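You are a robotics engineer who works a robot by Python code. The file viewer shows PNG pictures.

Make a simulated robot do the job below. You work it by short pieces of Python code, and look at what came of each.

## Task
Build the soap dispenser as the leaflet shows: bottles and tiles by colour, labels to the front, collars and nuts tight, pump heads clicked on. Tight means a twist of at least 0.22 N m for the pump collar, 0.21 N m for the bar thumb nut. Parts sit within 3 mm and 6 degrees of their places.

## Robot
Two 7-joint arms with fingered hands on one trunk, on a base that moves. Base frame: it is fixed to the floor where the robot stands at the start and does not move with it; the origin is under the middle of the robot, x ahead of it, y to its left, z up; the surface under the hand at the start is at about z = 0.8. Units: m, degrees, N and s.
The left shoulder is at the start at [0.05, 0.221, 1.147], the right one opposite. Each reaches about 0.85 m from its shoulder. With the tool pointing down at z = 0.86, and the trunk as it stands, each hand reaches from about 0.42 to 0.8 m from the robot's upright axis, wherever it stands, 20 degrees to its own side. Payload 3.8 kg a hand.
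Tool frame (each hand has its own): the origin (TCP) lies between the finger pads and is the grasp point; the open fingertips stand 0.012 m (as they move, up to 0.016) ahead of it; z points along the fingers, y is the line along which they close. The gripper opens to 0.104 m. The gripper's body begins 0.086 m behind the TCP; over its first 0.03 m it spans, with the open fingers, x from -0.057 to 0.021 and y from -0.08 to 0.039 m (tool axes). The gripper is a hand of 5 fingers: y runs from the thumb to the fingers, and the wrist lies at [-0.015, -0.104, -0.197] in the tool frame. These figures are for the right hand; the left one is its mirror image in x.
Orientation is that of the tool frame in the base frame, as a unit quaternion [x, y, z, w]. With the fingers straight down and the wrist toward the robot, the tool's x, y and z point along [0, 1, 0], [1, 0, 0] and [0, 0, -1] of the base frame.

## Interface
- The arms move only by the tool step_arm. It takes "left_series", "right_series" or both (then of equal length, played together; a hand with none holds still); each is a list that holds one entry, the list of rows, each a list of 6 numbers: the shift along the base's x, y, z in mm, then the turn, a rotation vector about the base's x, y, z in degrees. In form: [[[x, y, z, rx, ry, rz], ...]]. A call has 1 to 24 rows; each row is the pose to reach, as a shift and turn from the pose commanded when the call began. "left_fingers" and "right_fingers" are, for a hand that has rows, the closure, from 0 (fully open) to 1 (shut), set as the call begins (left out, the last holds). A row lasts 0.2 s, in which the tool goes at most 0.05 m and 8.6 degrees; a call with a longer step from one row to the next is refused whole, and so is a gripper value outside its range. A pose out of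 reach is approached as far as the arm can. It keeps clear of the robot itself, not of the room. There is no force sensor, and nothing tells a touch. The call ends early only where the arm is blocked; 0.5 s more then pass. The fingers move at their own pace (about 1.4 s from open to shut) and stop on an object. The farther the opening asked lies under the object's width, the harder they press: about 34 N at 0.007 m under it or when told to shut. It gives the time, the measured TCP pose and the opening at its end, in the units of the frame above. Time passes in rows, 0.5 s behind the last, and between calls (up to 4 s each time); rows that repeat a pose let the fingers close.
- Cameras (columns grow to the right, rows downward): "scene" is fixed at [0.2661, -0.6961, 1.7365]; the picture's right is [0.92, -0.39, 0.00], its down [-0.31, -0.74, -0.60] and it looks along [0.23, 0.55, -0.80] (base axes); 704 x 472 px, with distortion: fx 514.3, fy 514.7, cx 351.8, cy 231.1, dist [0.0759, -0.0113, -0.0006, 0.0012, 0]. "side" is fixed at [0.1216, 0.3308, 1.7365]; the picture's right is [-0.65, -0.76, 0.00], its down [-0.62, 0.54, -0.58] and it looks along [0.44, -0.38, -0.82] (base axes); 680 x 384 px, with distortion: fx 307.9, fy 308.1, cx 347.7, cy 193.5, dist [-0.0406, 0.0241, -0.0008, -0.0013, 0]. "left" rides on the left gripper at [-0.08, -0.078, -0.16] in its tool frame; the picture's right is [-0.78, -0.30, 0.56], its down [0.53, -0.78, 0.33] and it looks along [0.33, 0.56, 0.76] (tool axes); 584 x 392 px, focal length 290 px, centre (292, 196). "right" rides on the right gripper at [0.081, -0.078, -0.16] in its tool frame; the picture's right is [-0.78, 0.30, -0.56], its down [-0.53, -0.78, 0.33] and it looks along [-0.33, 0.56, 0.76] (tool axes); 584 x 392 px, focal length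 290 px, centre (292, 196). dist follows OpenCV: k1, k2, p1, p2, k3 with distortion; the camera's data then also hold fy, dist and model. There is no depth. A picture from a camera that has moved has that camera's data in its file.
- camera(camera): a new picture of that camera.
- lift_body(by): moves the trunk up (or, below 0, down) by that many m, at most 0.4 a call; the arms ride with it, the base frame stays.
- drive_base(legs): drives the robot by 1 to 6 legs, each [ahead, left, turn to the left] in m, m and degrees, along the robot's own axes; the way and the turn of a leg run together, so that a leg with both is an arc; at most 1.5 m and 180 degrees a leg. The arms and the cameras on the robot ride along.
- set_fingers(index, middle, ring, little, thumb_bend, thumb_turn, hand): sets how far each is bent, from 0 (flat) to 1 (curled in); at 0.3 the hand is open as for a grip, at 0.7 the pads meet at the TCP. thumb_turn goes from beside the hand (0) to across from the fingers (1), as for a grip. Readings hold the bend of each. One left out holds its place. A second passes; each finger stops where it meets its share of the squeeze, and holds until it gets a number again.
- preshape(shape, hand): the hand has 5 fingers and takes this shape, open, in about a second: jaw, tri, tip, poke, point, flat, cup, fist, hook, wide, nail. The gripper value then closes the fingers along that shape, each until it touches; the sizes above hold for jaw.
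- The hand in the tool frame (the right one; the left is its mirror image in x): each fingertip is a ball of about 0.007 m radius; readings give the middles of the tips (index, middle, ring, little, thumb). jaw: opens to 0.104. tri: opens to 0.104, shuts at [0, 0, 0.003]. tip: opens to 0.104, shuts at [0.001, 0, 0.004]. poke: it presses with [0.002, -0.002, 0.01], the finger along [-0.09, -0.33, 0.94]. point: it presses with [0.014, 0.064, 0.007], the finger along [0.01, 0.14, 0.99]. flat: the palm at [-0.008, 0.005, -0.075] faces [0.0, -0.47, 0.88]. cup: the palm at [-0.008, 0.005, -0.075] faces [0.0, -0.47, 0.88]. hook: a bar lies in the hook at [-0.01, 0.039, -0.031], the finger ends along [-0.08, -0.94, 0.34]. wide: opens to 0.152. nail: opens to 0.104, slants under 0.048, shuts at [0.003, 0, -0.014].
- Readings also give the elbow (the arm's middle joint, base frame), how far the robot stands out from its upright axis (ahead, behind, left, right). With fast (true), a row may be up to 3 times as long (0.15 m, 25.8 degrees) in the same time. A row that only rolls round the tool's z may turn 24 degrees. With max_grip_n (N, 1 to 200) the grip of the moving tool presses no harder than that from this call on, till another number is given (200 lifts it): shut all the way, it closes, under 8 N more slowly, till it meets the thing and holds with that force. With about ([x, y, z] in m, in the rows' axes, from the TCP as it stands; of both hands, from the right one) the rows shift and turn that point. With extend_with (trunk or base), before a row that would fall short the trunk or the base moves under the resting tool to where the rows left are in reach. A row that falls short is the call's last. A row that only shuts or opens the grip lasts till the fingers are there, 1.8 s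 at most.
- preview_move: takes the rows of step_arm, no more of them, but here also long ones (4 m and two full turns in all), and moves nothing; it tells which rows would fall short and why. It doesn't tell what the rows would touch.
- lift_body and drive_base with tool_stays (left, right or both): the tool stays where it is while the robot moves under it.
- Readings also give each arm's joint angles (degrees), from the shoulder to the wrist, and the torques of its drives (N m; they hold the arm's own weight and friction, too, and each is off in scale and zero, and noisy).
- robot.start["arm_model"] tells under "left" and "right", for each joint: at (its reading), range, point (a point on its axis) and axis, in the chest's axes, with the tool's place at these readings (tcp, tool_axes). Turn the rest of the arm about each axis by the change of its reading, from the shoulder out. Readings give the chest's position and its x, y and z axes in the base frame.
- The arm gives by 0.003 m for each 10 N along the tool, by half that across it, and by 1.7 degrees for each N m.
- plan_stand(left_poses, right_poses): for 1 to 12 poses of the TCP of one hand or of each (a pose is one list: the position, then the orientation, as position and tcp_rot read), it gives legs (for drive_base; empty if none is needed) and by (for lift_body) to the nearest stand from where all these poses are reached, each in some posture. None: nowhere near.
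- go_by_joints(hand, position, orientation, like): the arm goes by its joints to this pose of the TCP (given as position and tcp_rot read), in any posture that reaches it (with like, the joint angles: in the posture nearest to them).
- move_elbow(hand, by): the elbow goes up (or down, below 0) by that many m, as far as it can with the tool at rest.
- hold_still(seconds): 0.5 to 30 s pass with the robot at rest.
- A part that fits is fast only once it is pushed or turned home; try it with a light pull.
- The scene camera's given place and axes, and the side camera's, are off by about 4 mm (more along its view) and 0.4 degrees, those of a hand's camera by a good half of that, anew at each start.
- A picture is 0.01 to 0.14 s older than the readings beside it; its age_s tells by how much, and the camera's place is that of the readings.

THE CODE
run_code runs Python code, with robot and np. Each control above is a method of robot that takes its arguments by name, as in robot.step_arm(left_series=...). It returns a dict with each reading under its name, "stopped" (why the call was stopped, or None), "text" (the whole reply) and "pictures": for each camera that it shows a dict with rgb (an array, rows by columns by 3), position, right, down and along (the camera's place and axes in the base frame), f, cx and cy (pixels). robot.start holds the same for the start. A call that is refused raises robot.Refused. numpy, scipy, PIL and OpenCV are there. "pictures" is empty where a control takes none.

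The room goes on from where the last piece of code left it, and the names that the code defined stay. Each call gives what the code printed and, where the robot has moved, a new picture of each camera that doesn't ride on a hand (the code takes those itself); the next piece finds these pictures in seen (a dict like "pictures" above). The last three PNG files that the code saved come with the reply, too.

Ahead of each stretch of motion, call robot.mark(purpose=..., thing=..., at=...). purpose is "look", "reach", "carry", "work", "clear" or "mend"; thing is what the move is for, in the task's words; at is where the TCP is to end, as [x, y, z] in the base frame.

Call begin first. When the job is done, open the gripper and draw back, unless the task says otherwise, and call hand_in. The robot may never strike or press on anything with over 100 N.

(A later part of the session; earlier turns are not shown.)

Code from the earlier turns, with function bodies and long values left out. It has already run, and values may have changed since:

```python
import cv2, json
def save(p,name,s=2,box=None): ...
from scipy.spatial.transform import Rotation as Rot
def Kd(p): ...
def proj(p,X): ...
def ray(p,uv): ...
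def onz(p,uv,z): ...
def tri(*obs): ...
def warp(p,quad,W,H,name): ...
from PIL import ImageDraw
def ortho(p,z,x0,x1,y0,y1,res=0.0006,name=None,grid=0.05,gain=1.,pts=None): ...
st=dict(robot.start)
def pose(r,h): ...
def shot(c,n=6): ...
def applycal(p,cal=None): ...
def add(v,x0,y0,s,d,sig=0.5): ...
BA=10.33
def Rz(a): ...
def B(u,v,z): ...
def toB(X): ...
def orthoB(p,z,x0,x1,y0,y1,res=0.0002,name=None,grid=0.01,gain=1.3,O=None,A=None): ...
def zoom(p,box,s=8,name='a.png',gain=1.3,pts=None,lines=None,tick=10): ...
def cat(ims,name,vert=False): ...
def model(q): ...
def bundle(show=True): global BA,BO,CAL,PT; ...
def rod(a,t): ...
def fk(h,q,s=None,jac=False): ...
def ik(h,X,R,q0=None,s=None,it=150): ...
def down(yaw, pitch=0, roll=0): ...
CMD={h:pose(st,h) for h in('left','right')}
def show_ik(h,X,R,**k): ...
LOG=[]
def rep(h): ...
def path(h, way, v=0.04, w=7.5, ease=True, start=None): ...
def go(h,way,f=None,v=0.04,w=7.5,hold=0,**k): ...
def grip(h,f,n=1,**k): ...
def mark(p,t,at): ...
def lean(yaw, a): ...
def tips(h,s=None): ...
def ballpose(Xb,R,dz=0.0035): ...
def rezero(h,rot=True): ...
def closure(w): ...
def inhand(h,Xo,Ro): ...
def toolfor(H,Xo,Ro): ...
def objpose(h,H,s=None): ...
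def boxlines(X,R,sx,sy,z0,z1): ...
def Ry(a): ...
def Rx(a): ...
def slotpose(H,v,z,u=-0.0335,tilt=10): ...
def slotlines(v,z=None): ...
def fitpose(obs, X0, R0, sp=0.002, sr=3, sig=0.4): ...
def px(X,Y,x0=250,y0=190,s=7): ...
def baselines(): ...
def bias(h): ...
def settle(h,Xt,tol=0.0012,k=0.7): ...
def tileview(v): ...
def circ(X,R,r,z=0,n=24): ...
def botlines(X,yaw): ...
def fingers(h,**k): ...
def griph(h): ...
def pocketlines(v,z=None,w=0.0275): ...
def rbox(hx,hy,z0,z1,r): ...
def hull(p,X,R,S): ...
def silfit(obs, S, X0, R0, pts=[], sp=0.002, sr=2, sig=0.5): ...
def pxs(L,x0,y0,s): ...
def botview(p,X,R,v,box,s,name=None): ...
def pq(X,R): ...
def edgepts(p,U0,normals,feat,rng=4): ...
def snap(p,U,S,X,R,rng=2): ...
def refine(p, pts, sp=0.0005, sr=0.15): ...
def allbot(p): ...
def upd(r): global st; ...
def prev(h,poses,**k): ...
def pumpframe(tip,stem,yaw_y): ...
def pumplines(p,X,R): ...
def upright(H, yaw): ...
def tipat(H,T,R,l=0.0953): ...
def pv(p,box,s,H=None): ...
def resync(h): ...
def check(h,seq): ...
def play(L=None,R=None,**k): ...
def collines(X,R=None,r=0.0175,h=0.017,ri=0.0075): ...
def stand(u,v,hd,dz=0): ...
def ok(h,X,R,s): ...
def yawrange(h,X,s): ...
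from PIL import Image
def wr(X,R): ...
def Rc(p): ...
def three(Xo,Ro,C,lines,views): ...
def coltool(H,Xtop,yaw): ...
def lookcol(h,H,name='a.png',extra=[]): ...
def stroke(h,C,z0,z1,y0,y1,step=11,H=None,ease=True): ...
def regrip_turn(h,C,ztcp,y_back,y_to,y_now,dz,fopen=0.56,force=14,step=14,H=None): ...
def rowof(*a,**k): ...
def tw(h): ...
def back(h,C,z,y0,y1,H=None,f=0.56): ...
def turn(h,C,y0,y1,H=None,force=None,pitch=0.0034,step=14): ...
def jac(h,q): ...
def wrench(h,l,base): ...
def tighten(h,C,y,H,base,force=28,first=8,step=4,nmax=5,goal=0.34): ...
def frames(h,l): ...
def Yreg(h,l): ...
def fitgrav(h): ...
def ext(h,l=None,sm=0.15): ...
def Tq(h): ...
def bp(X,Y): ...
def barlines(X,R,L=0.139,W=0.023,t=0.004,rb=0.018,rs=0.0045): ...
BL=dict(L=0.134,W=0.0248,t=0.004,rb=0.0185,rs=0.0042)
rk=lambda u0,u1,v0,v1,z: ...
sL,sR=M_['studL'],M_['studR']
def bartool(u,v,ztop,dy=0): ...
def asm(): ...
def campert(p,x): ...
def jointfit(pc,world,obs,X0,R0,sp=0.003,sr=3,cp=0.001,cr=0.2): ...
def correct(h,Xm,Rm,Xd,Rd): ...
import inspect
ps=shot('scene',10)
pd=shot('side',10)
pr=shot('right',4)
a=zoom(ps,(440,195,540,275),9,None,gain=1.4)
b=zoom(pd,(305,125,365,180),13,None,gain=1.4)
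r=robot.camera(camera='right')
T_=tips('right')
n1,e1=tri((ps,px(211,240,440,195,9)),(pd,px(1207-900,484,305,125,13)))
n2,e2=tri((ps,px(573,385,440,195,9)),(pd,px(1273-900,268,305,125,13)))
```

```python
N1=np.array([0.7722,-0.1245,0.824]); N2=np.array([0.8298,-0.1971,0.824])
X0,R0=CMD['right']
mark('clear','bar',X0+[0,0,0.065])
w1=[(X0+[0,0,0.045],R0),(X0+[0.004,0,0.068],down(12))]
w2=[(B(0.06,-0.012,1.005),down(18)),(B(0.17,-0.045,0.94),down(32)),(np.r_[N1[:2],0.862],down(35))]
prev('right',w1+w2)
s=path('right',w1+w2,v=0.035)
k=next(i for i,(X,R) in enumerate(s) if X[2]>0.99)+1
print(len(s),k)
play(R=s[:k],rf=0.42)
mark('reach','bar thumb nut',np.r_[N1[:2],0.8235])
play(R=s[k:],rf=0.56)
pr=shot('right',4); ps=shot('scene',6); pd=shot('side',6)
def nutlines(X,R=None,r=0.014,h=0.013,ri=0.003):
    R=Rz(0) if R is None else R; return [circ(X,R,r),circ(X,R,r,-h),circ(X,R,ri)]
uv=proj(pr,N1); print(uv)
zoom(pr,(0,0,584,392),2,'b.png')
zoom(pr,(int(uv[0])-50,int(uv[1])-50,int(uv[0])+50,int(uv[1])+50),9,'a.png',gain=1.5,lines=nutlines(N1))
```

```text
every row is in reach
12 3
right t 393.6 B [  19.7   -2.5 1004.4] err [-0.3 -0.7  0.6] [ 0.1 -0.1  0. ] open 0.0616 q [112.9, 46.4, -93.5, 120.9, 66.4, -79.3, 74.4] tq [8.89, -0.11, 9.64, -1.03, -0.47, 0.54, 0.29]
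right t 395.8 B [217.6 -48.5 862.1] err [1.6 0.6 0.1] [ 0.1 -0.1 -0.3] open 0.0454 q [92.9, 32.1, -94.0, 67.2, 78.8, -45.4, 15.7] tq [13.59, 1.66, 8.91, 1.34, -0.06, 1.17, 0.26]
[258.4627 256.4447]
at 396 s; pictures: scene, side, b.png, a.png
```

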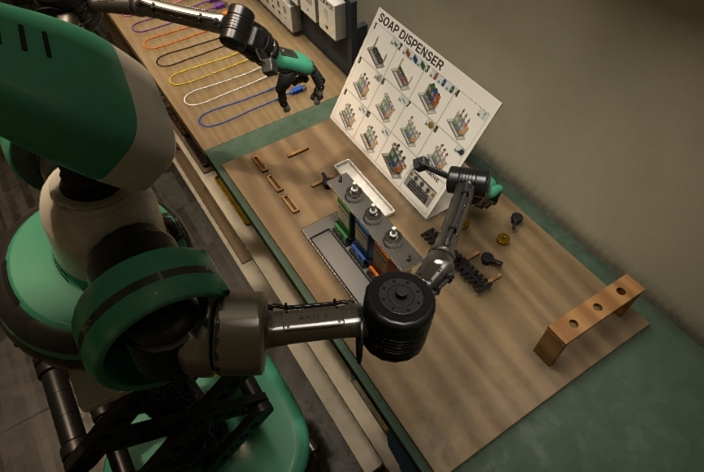

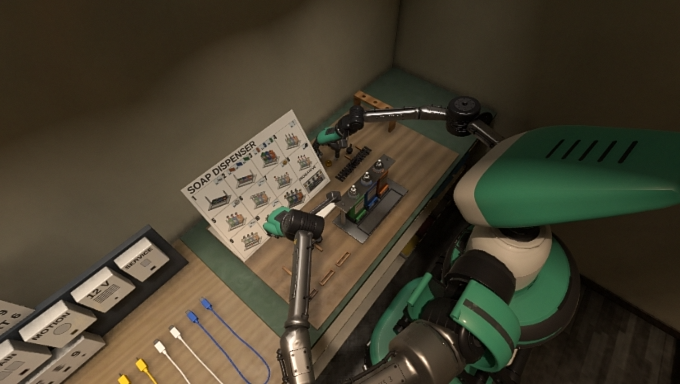

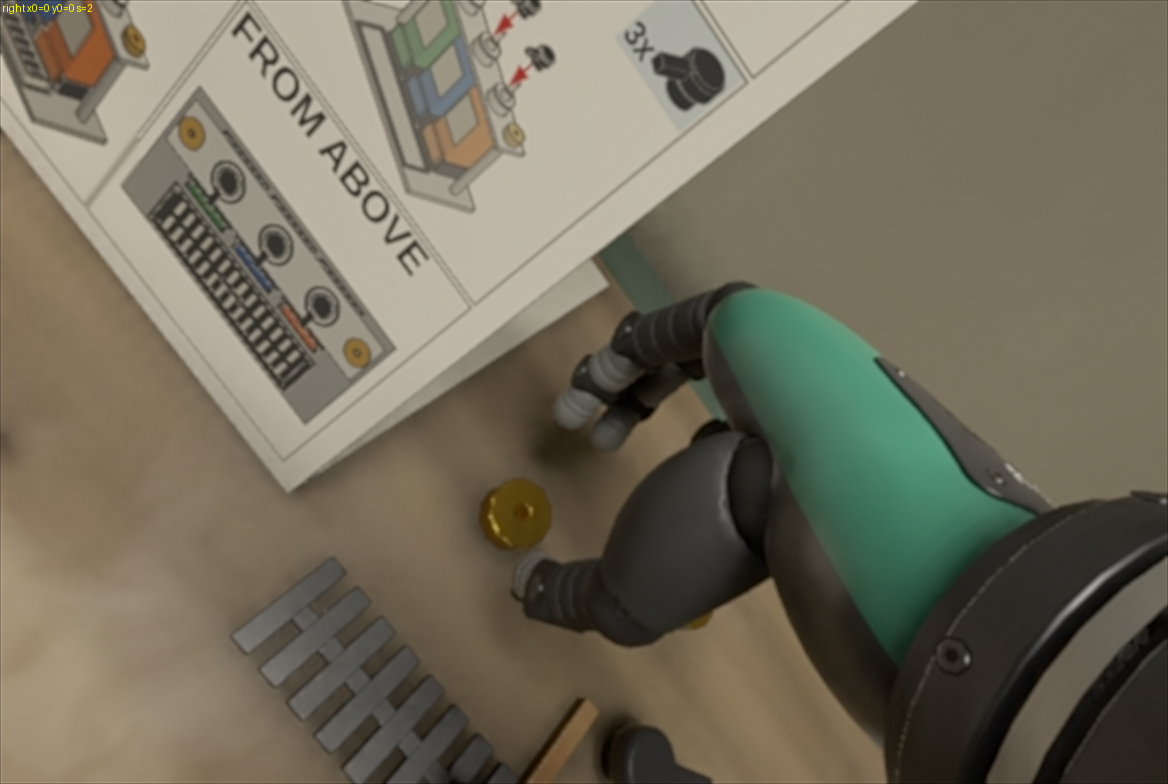

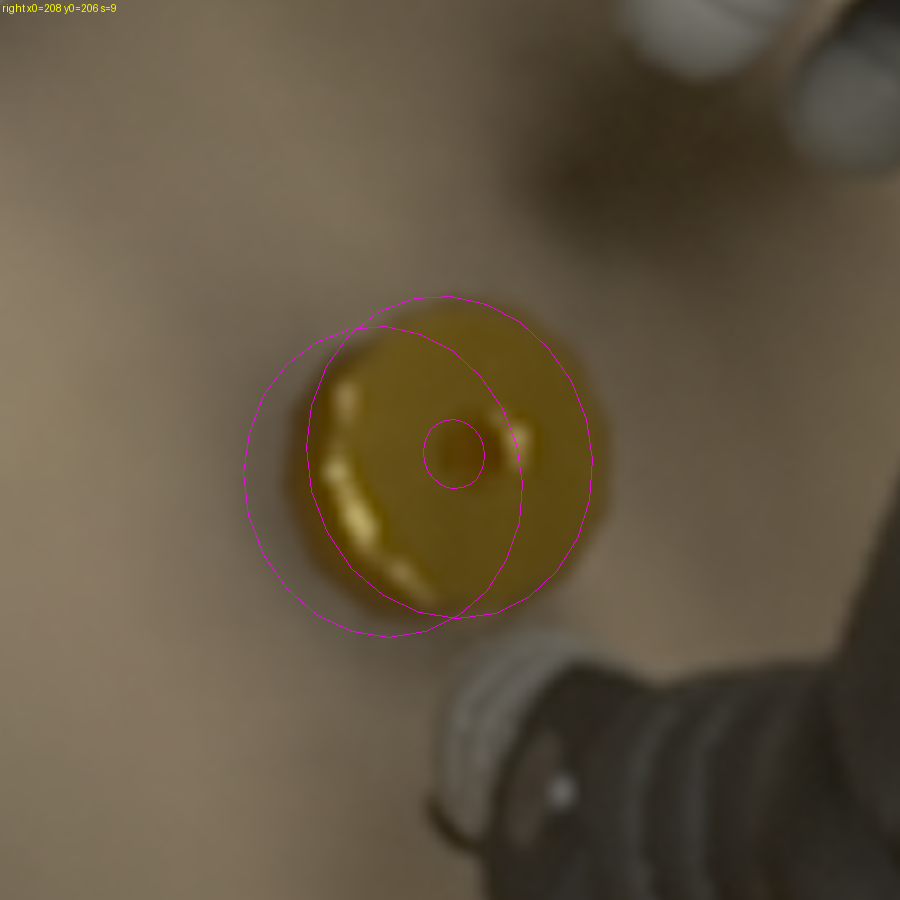

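```python
uvs=px(211,240,440,195,9); uvr=px(474,451,208,206,9)
print(tri((ps,uvs),(pr,uvr)), tri((ps,uvs),(pr,uvr),(pd,px(307,484,305,125,13))))
for z in (0.820,0.822,0.824,0.826): print(z,onz(pr,uvr,z),onz(ps,uvs,z))
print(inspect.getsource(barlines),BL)
L=barlines(B(0,0,0.932),Rz(BA),**BL)
a=zoom(ps,(320,160,430,290),6,None,gain=1.4,lines=L); b=zoom(pd,(320,145,410,245),7.8,None,gain=1.4,lines=L); cat([a,b],'a.png')
zoom(pr,(40,20,240,230),5,'b.png',gain=1.2)
```

```text
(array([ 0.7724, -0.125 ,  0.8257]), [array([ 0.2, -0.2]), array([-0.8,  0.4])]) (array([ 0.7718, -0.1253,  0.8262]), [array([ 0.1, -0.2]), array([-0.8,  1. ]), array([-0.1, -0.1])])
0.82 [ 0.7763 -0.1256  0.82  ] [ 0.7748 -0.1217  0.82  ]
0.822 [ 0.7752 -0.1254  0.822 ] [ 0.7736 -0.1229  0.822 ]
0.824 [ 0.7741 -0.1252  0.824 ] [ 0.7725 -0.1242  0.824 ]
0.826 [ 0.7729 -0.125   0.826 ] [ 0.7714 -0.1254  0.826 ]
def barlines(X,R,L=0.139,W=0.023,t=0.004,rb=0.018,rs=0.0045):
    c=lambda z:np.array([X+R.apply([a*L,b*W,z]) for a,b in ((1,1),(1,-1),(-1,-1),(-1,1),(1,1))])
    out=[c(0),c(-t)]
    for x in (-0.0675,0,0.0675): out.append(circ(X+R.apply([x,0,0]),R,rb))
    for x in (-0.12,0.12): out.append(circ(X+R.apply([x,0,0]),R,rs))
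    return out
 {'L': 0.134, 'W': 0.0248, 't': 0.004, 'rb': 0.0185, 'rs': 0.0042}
at 396 s; pictures: a.png, b.png
```

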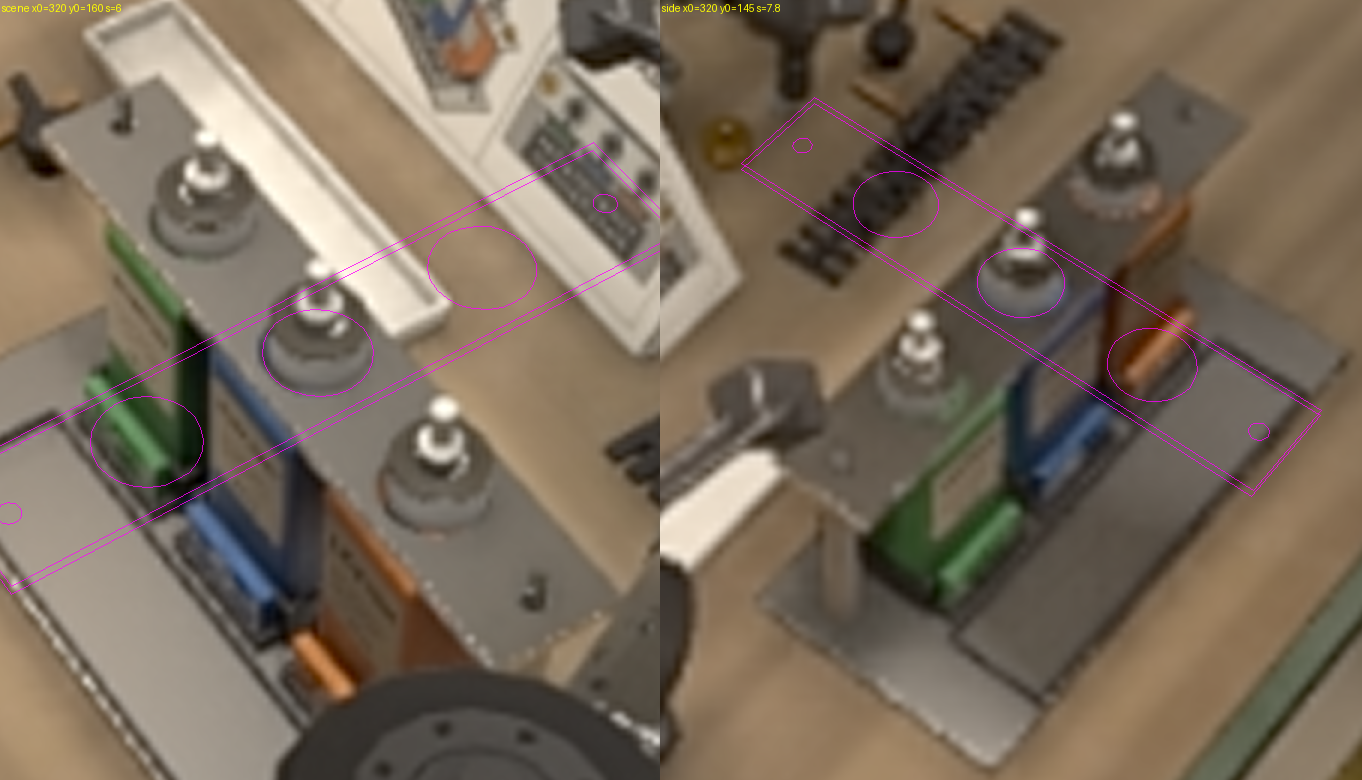

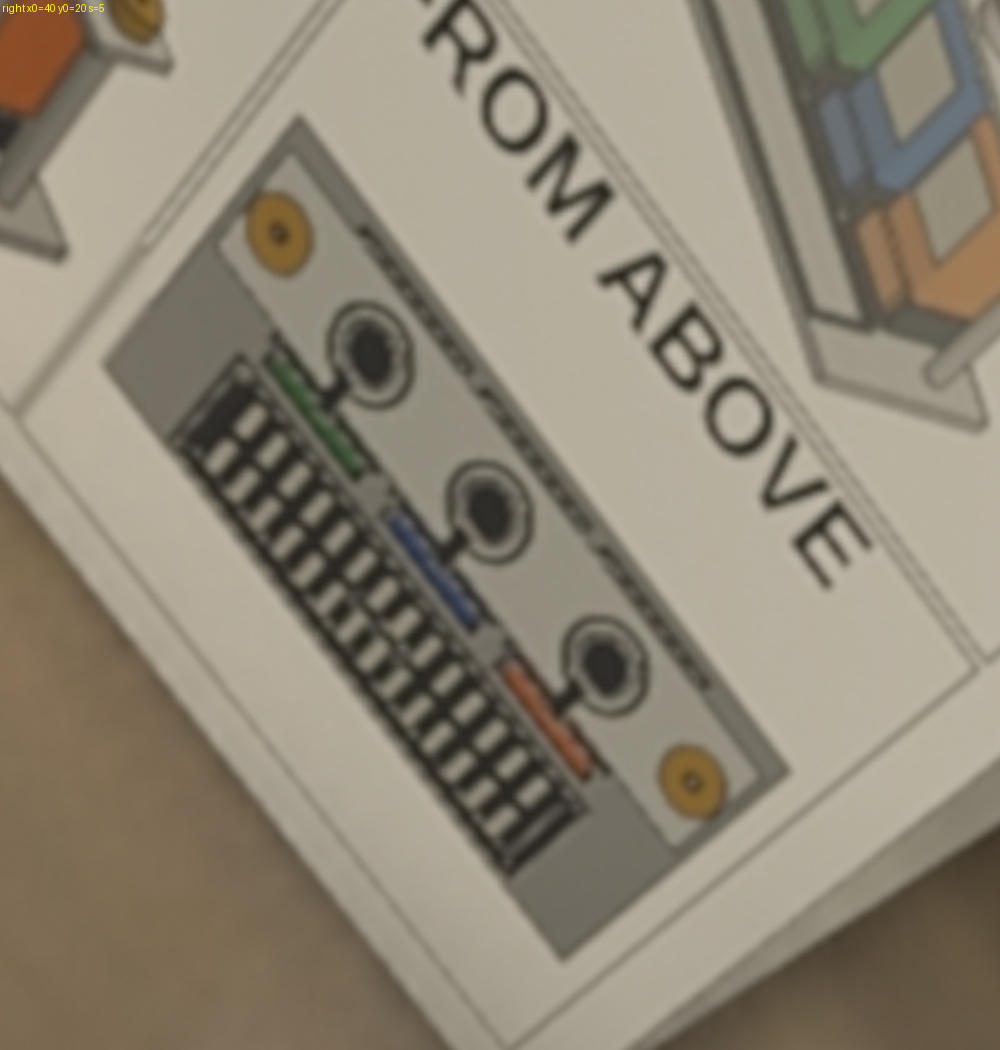

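```python
L=barlines(B(0,0,0.932),Rz(BA+90),**BL)+[np.array([np.r_[s_[:2],0.932],np.r_[s_[:2],0.9486]]) for s_ in (sL,sR)]
a=zoom(ps,(320,160,430,290),7,None,gain=1.4,lines=L); b=zoom(pd,(320,145,410,245),9,None,gain=1.4,lines=L); cat([a,b],'a.png')
N1=np.array([0.7733,-0.1251,0.8252])
zoom(pr,(208,206,308,306),9,'b.png',gain=1.5,lines=nutlines(N1,r=0.0132,h=0.012))
print(sL,sR)
```

```text
[0.5297 0.0028 0.9486] [ 0.5724 -0.2327  0.9486]
at 396 s; pictures: a.png, b.png
```

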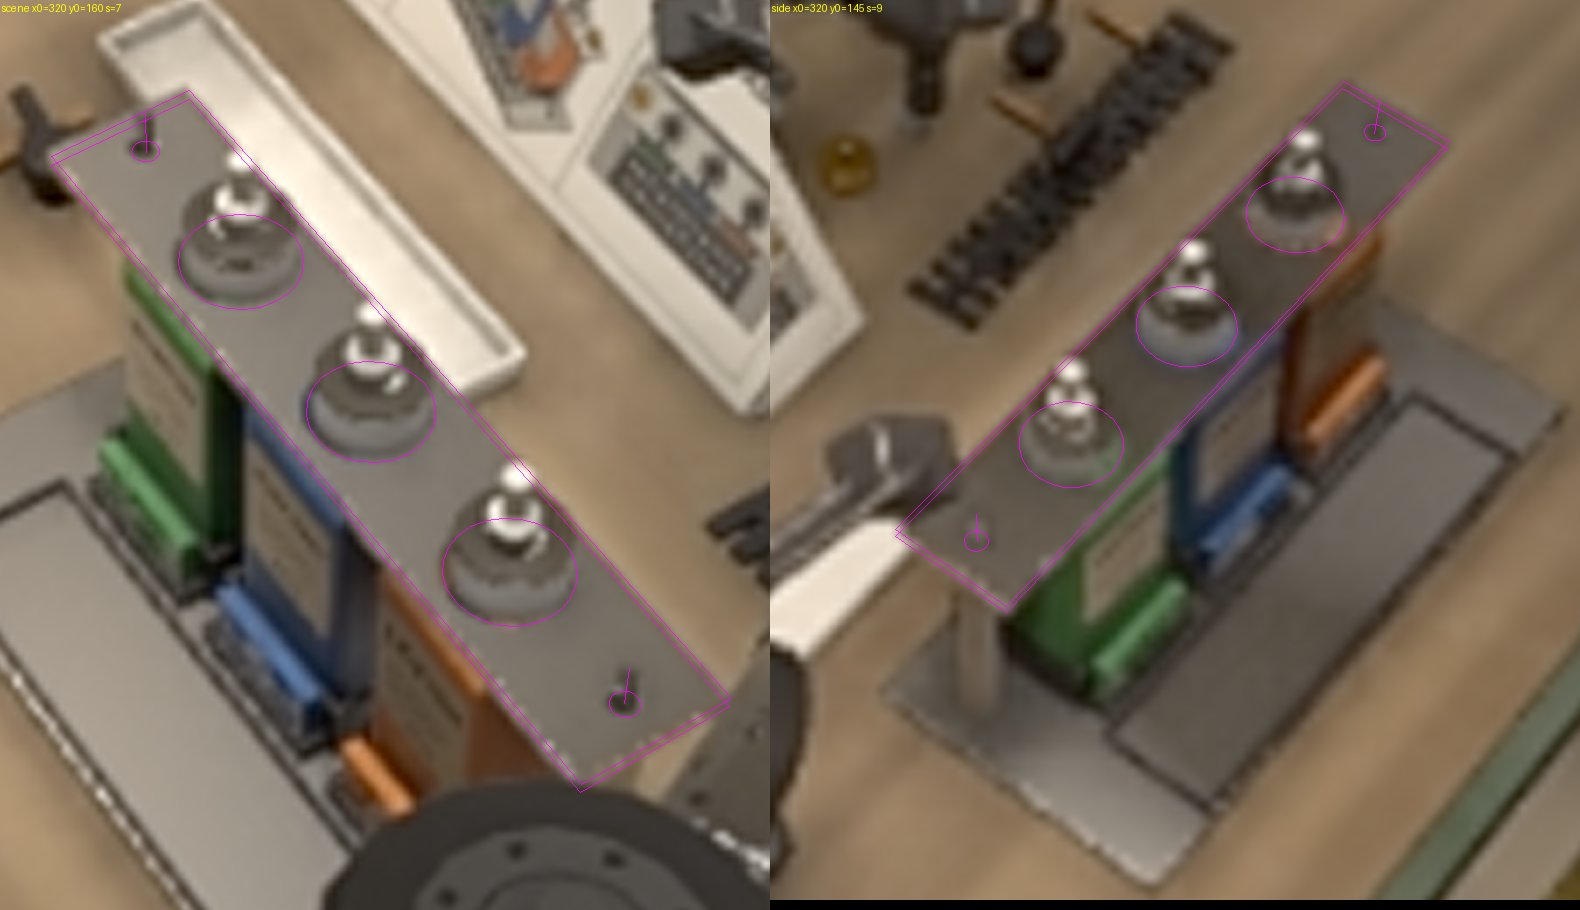

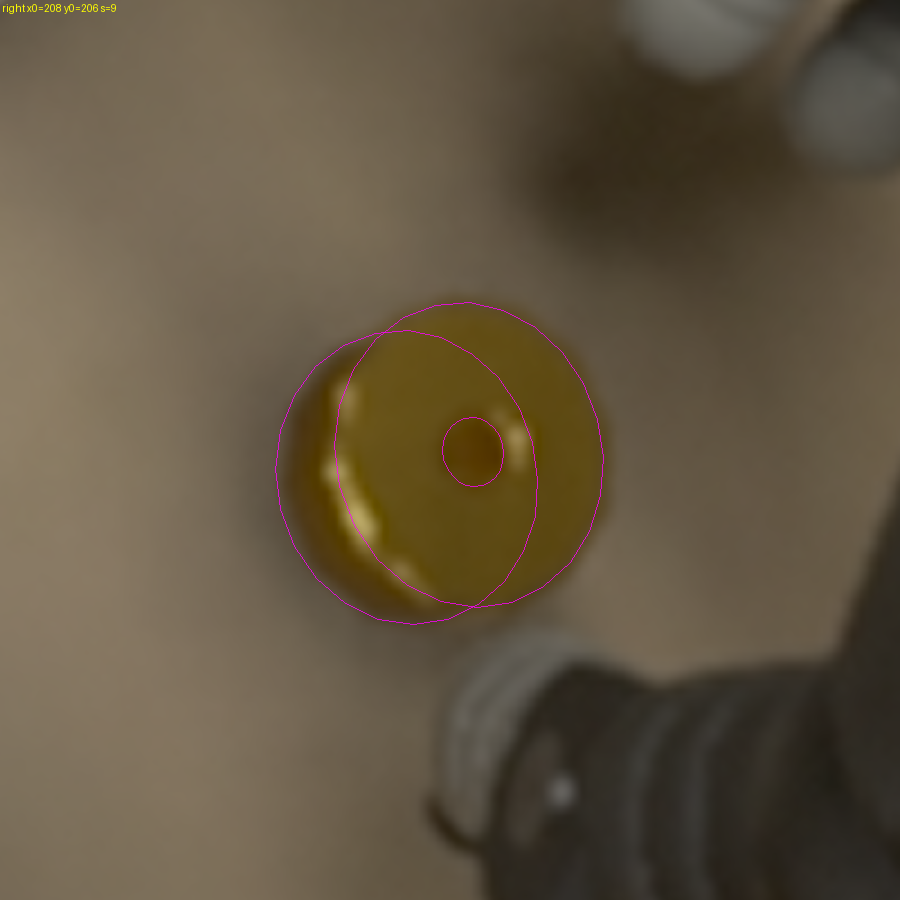

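```python
G=np.array([0.7716,-0.1254,0.8235])
go('right',[(G,down(35))],v=0.016)
grip('right',1.0,n=4,max_grip_n=14)
print(np.array(st['right_fingertips'])*1000, ext('right')[0])
pr=shot('right',4)
X,R=pose(st,'right')
zoom(pr,(235,200,335,300),9,'a.png',gain=1.6,lines=nutlines(X+R.apply([0,0.0005,-0.0017]),r=0.0135,h=0.010))
```

```text
right t 397.0 B [213.5 -49.9 823.1] err [-1.6 -0.6 -0.4] [-0.   0.2 -0. ] open 0.0454 q [90.7, 31.2, -96.7, 65.5, 78.6, -41.1, 15.6] tq [13.02, 0.91, 9.17, 0.58, -0.06, 1.2, 0.19]
right t 399.2 B [213.7 -49.8 822.8] err [-1.4 -0.5 -0.7] [-0.   0.2 -0. ] open 0.0201 q [90.7, 31.3, -96.8, 65.6, 78.6, -41.1, 15.6] tq [13.44, 1.1, 9.33, 1.04, 0.01, 1.12, 0.21]
[[  9.3  15.2   3.9]
 [ -9.4  18.1   2.3]
 [-24.6  -5.9 -63.5]
 [-35.2  -6.4 -68.7]
 [  0.3 -18.5   3.1]] [-0.2  -0.02  1.2   0.02  0.02  0.04]
at 399 s; pictures: scene, side, a.png
```

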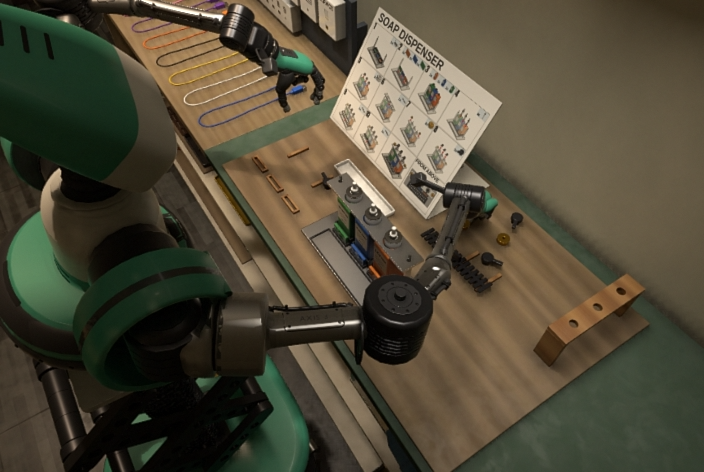

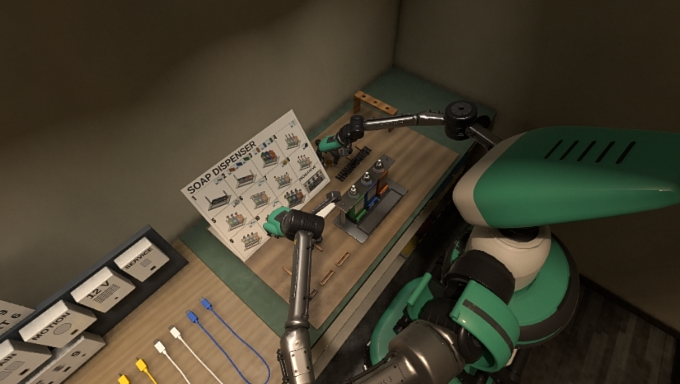

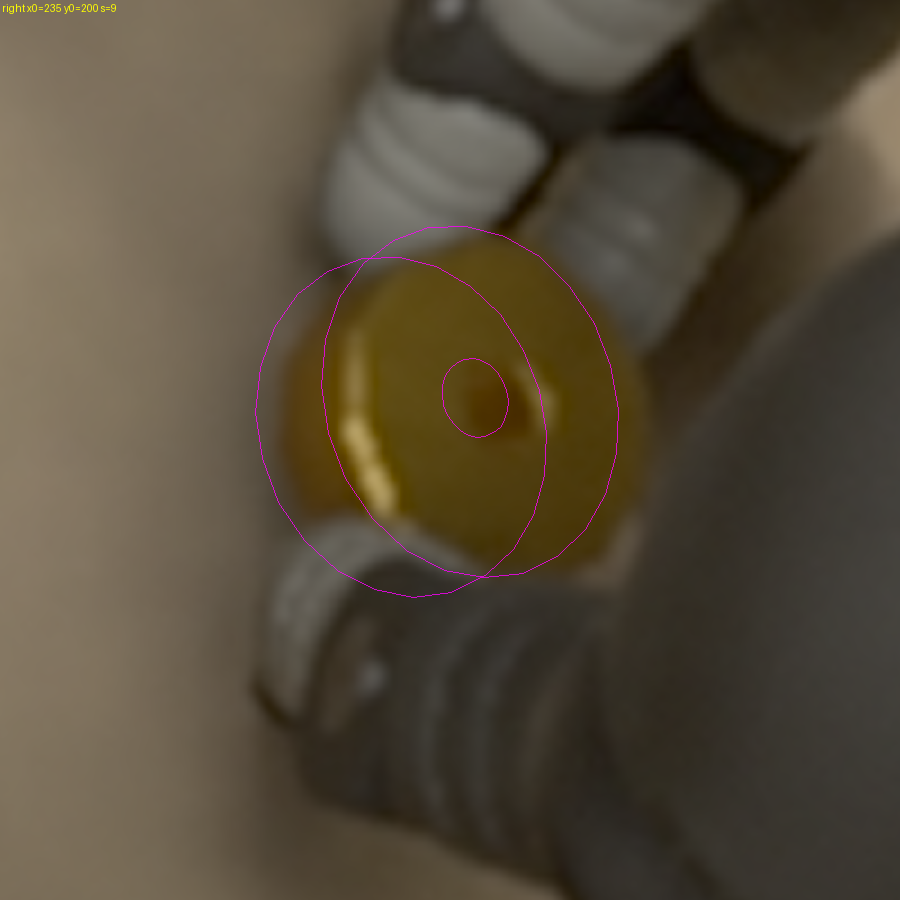

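```python
def toolplane(p,h,x0,yr=(-0.08,0.08),zr=(-0.10,0.025),s=6000,name='a.png'):
    X,R=pose(st,h)
    ys=np.arange(yr[0],yr[1],1/s); zs=np.arange(zr[0],zr[1],1/s)
    Y,Z=np.meshgrid(ys,zs); P_=X+R.apply(np.stack([np.full(Y.size,x0),Y.ravel(),Z.ravel()],1))
    uv=proj(p,P_).reshape(Y.shape+(2,)).astype(np.float32)-0.5
    o=cv2.remap(p['rgb'].astype(np.float32),uv[...,0],uv[...,1],cv2.INTER_CUBIC)
    im=Image.fromarray((255*(np.clip(o,0,255)/255)**(1/1.8)).astype(np.uint8)); d=ImageDraw.Draw(im,'RGBA')
    for y in np.arange(-0.08,0.081,0.01):
        c=(y-yr[0])*s; d.line([c,0,c,im.height],fill=(255,255,0,70)); d.text((c+2,2),'%d'%round(y*1000),fill=(255,255,0))
    for z in np.arange(-0.10,0.021,0.01):
        r=(z-zr[0])*s; d.line([0,r,im.width,r],fill=(255,255,0,70)); d.text((2,r+2),'%d'%round(z*1000),fill=(255,255,0))
    if name: im.save(name)
    return im
cat([toolplane(pr,'right',0.0,name=None),toolplane(pr,'right',0.010,name=None)],'a.png')
ps=shot('scene',6); pd=shot('side',8)
for y in (190,170,150,120,90,60,30,0): show_ik('right',np.r_[sL[:2],0.96],down(y))
```

```text
right [0.53  0.003 0.96 ] [ 103.   -2.  -93.   49.  126. -112. -123.] err 0.000 0.0 elbow [ 0.45 -0.24  1.15]
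right [0.53  0.003 0.96 ] [  99.    6.  -85.   58.  123. -104. -102.] err 0.000 0.0 elbow [ 0.46 -0.28  1.14]
right [0.53  0.003 0.96 ] [ 95.  14. -80.  69. 120. -93. -82.] err 0.000 0.0 elbow [ 0.46 -0.32  1.12]
right [0.53  0.003 0.96 ] [ 94.  25. -80.  86. 113. -74. -52.] err 0.000 0.0 elbow [ 0.46 -0.38  1.12]
right [0.53  0.003 0.96 ] [ 99.  33. -86. 101.  99. -58. -14.] err 0.000 0.0 elbow [ 0.45 -0.42  1.14]
right [0.53  0.003 0.96 ] [103.  35. -91. 111.  75. -58.  33.] err 0.000 0.0 elbow [ 0.45 -0.42  1.15]
right [0.53  0.003 0.96 ] [106.  28. -93. 114.  61. -74.  72.] err 0.000 0.0 elbow [ 0.45 -0.39  1.17]
right [0.53  0.003 0.96 ] [110.  18. -96. 109.  63. -92. 102.] err 0.000 0.0 elbow [ 0.46 -0.34  1.19]
at 399 s; pictures: a.png
```

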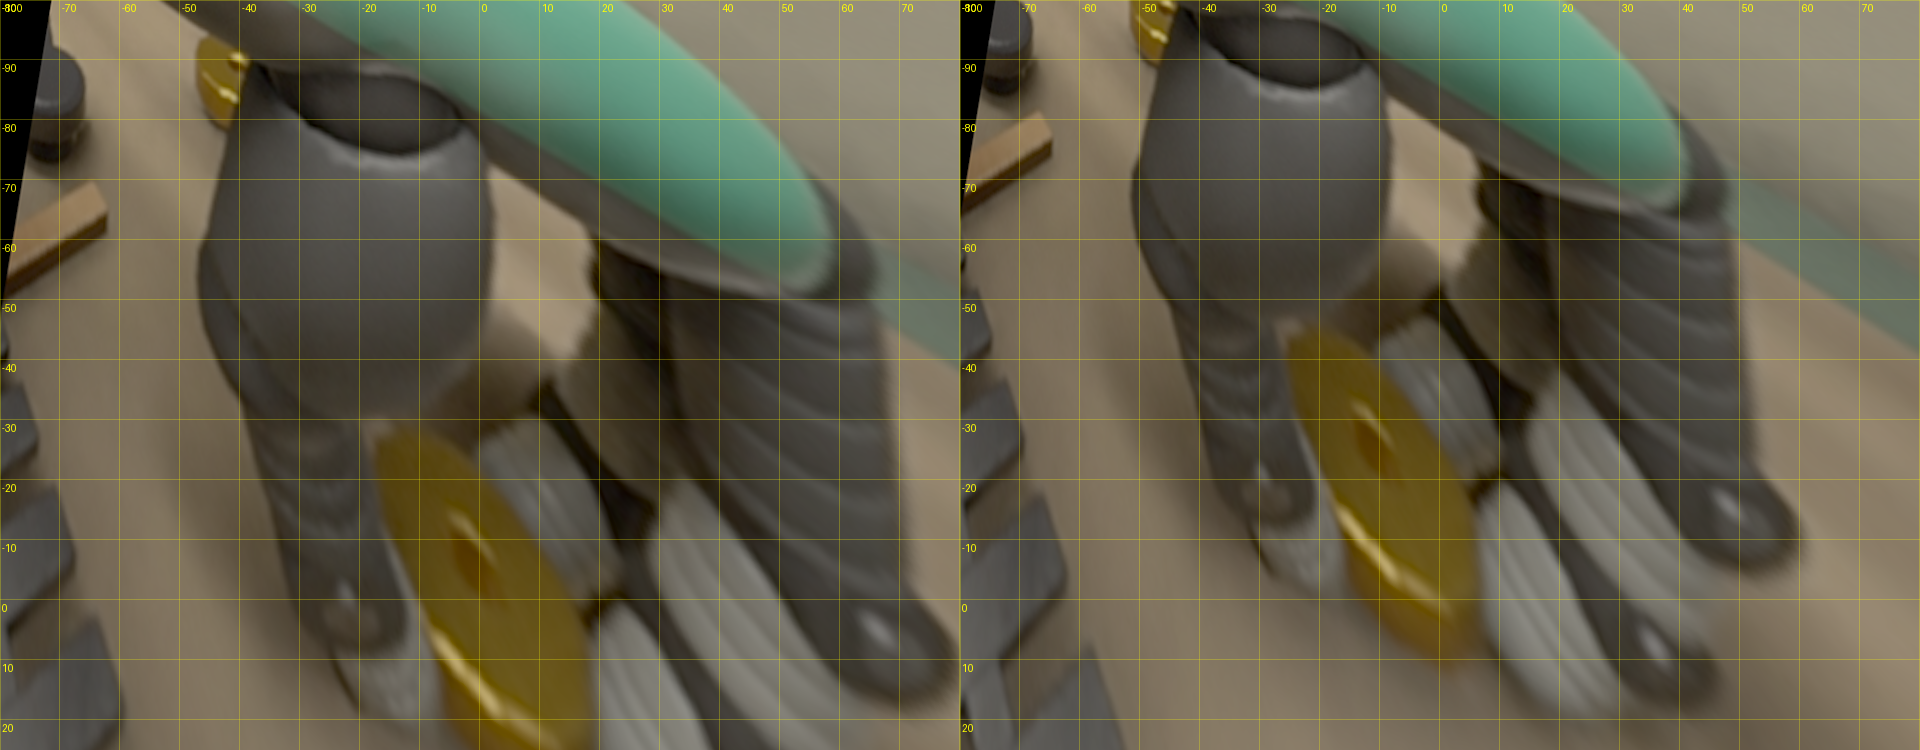

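```python
HN=(np.array([-0.0024,0.0004,-0.002]),down(35).inv())
X0,R0=CMD['right']
Xa,Ra=coltool(HN,np.r_[sL[:2],0.983],165)
mark('carry','bar thumb nut',np.r_[sL[:2],0.958])
way=[(X0+[-0.002,0,0.03],down(37)),(B(0.175,-0.045,0.92),down(60)),(B(0.11,0.0,0.99),down(100)),(B(0.035,0.10,1.0),down(148)),(Xa,Ra)]
prev('right',way)
go('right',way,v=0.04,w=8)
print(np.array(st['right_fingertips'])*1000, ext('right')[0])
pr=shot('right',5); ps=shot('scene',6); pd=shot('side',6)
def studlines(s_): return [circ(np.r_[s_[:2],0.9486],Rz(0),0.003),circ(np.r_[s_[:2],0.932],Rz(0),0.003),circ(np.r_[s_[:2],0.932],Rz(0),0.0042)]
def nutl(h,H):
    X,R=pose(st,h); Xo=X+R.apply(H[0]); Ro=R*Rot.from_euler('x',180,degrees=True)
    return nutlines(Xo,Ro,r=0.0133,h=0.010)+[circ(Xo,Ro,0.006,-0.015)]
def looknut(h,H,s_,extra=True):
    p_=shot(h,5); box=(255,200,355,300) if h=='left' else (230,200,330,300)
    cat([zoom(p_,box,8,None,gain=1.6,lines=nutl(h,H)+studlines(s_)),zoom(p_,box,8,None,gain=1.6)],'a.png')
    if extra:
        ims=[]
        for c,sc in (('scene',14),('side',18)):
            q=shot(c,8); uv=proj(q,np.r_[s_[:2],0.955]); hw=int(400/sc)
            ims.append(zoom(q,(int(uv[0])-hw,int(uv[1])-hw,int(uv[0])+hw,int(uv[1])+hw),sc,None,gain=1.5,lines=nutl(h,H)+studlines(s_)))
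        cat(ims,'b.png')
    return p_
pr=looknut('right',HN,sL)
```

```text
every row is in reach
right t 403.5 B [  0.1 117.7 980.9] err [ 0.7  0.5 -0.1] [-0.3  0.   0. ] open 0.0201 q [97.7, 7.9, -79.6, 60.6, 121.2, -104.2, -94.7] tq [12.36, 1.39, 8.54, 2.2, 0.6, 0.15, 0.27]
[[  9.3  15.2   3.9]
 [ -9.4  18.1   2.3]
 [-25.2  -4.8 -66. ]
 [-37.2  -4.6 -70.6]
 [  0.3 -18.5   3.1]] [ 0.07 -0.43  0.73  0.08 -0.01 -0.1 ]
at 403 s; pictures: scene, side, a.png, b.png
```

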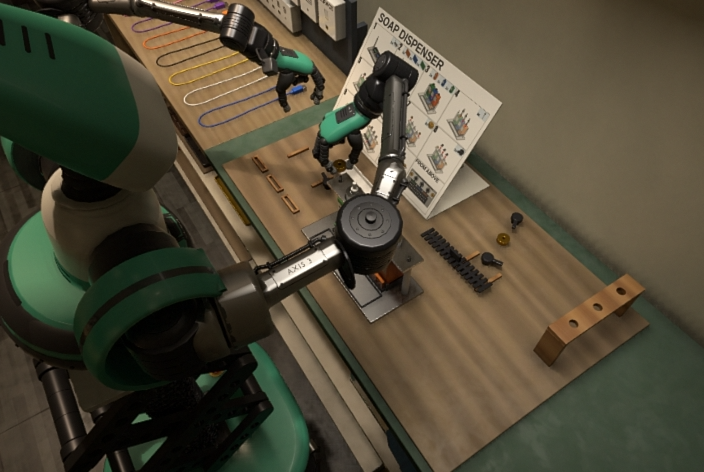

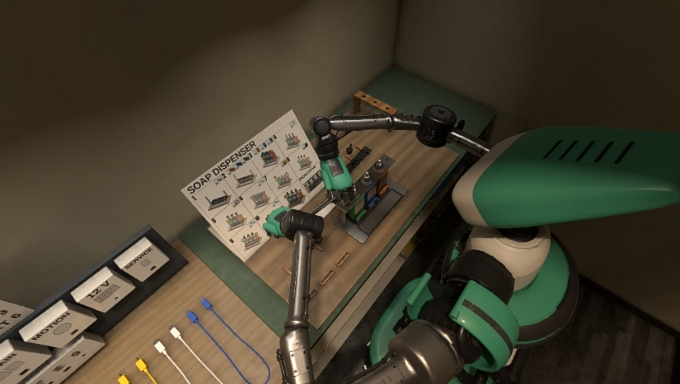

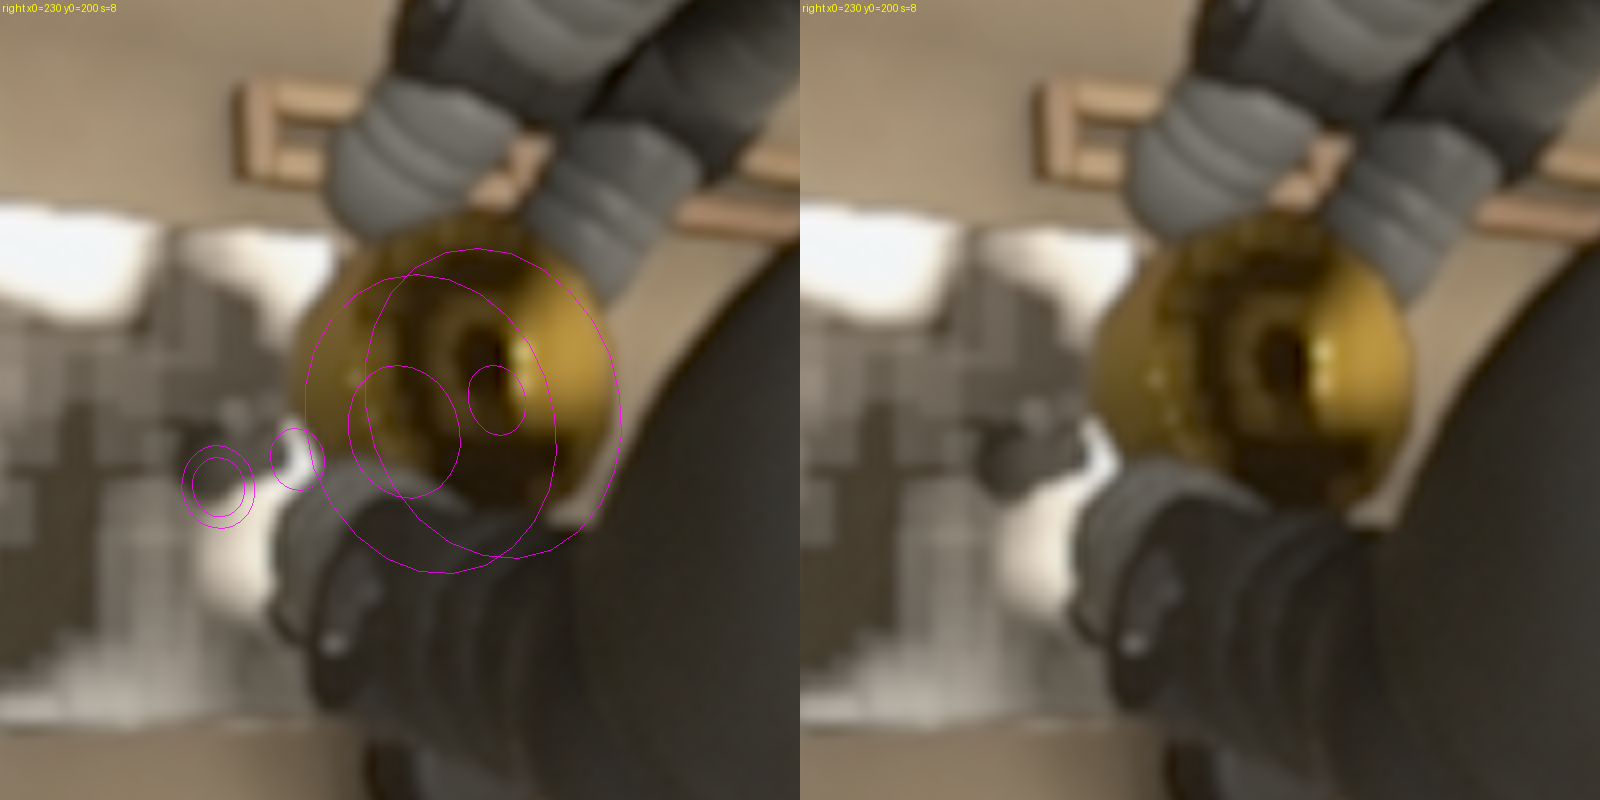

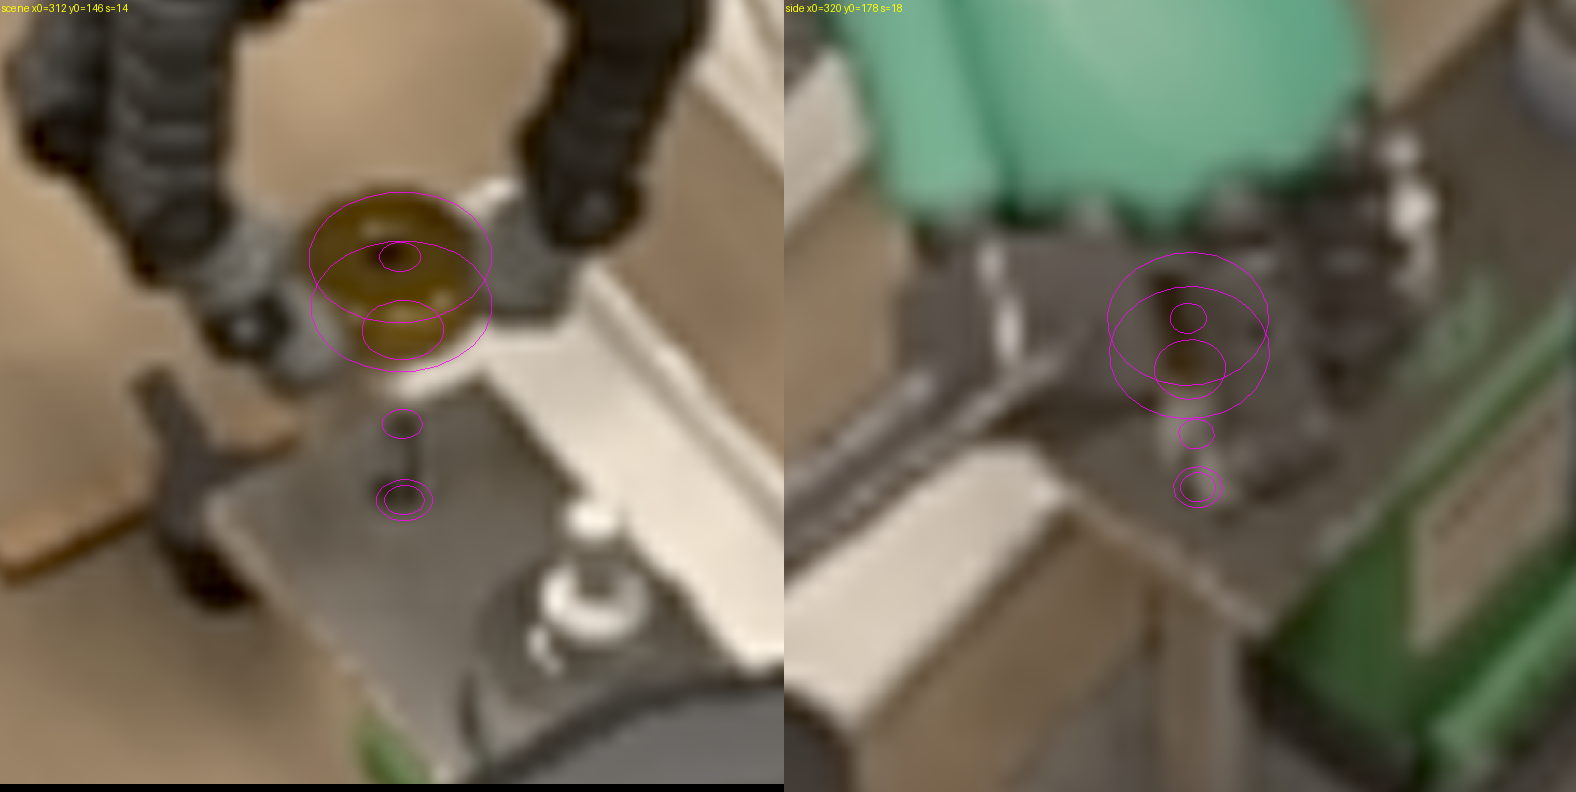

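```python
CL=sL[:2]+np.array([0.0007,-0.001])
Xa,Ra=coltool(HN,np.r_[CL,0.9685],165); Xb,Rb=coltool(HN,np.r_[CL,0.9605],165)
play(R=path('right',[(Xa,Ra)],v=0.008,ease=False)+path('right',[(Xb,Rb)],v=0.003,ease=False,start=(Xa,Ra)))
print(np.array(st['right_fingertips'])[[0,1,4]]*1000, ext('right')[0])
pr=looknut('right',HN,sL)
```

```text
right t 404.7 B [ -0.2 116.3 957.2] err [-0.  -0.  -1.3] [-0.3  0.  -0.1] open 0.0201 q [95.4, 8.3, -80.2, 61.1, 119.5, -102.7, -95.9] tq [12.39, 0.27, 8.32, 2.69, 0.66, -0.01, 0.25]
[[  8.9  13.9   3.7]
 [ -9.4  18.1   2.3]
 [  0.3 -18.5   3.1]] [-0.7  -0.2   0.7  -0.03 -0.07  0.01]
at 405 s; pictures: scene, side, a.png, b.png
```

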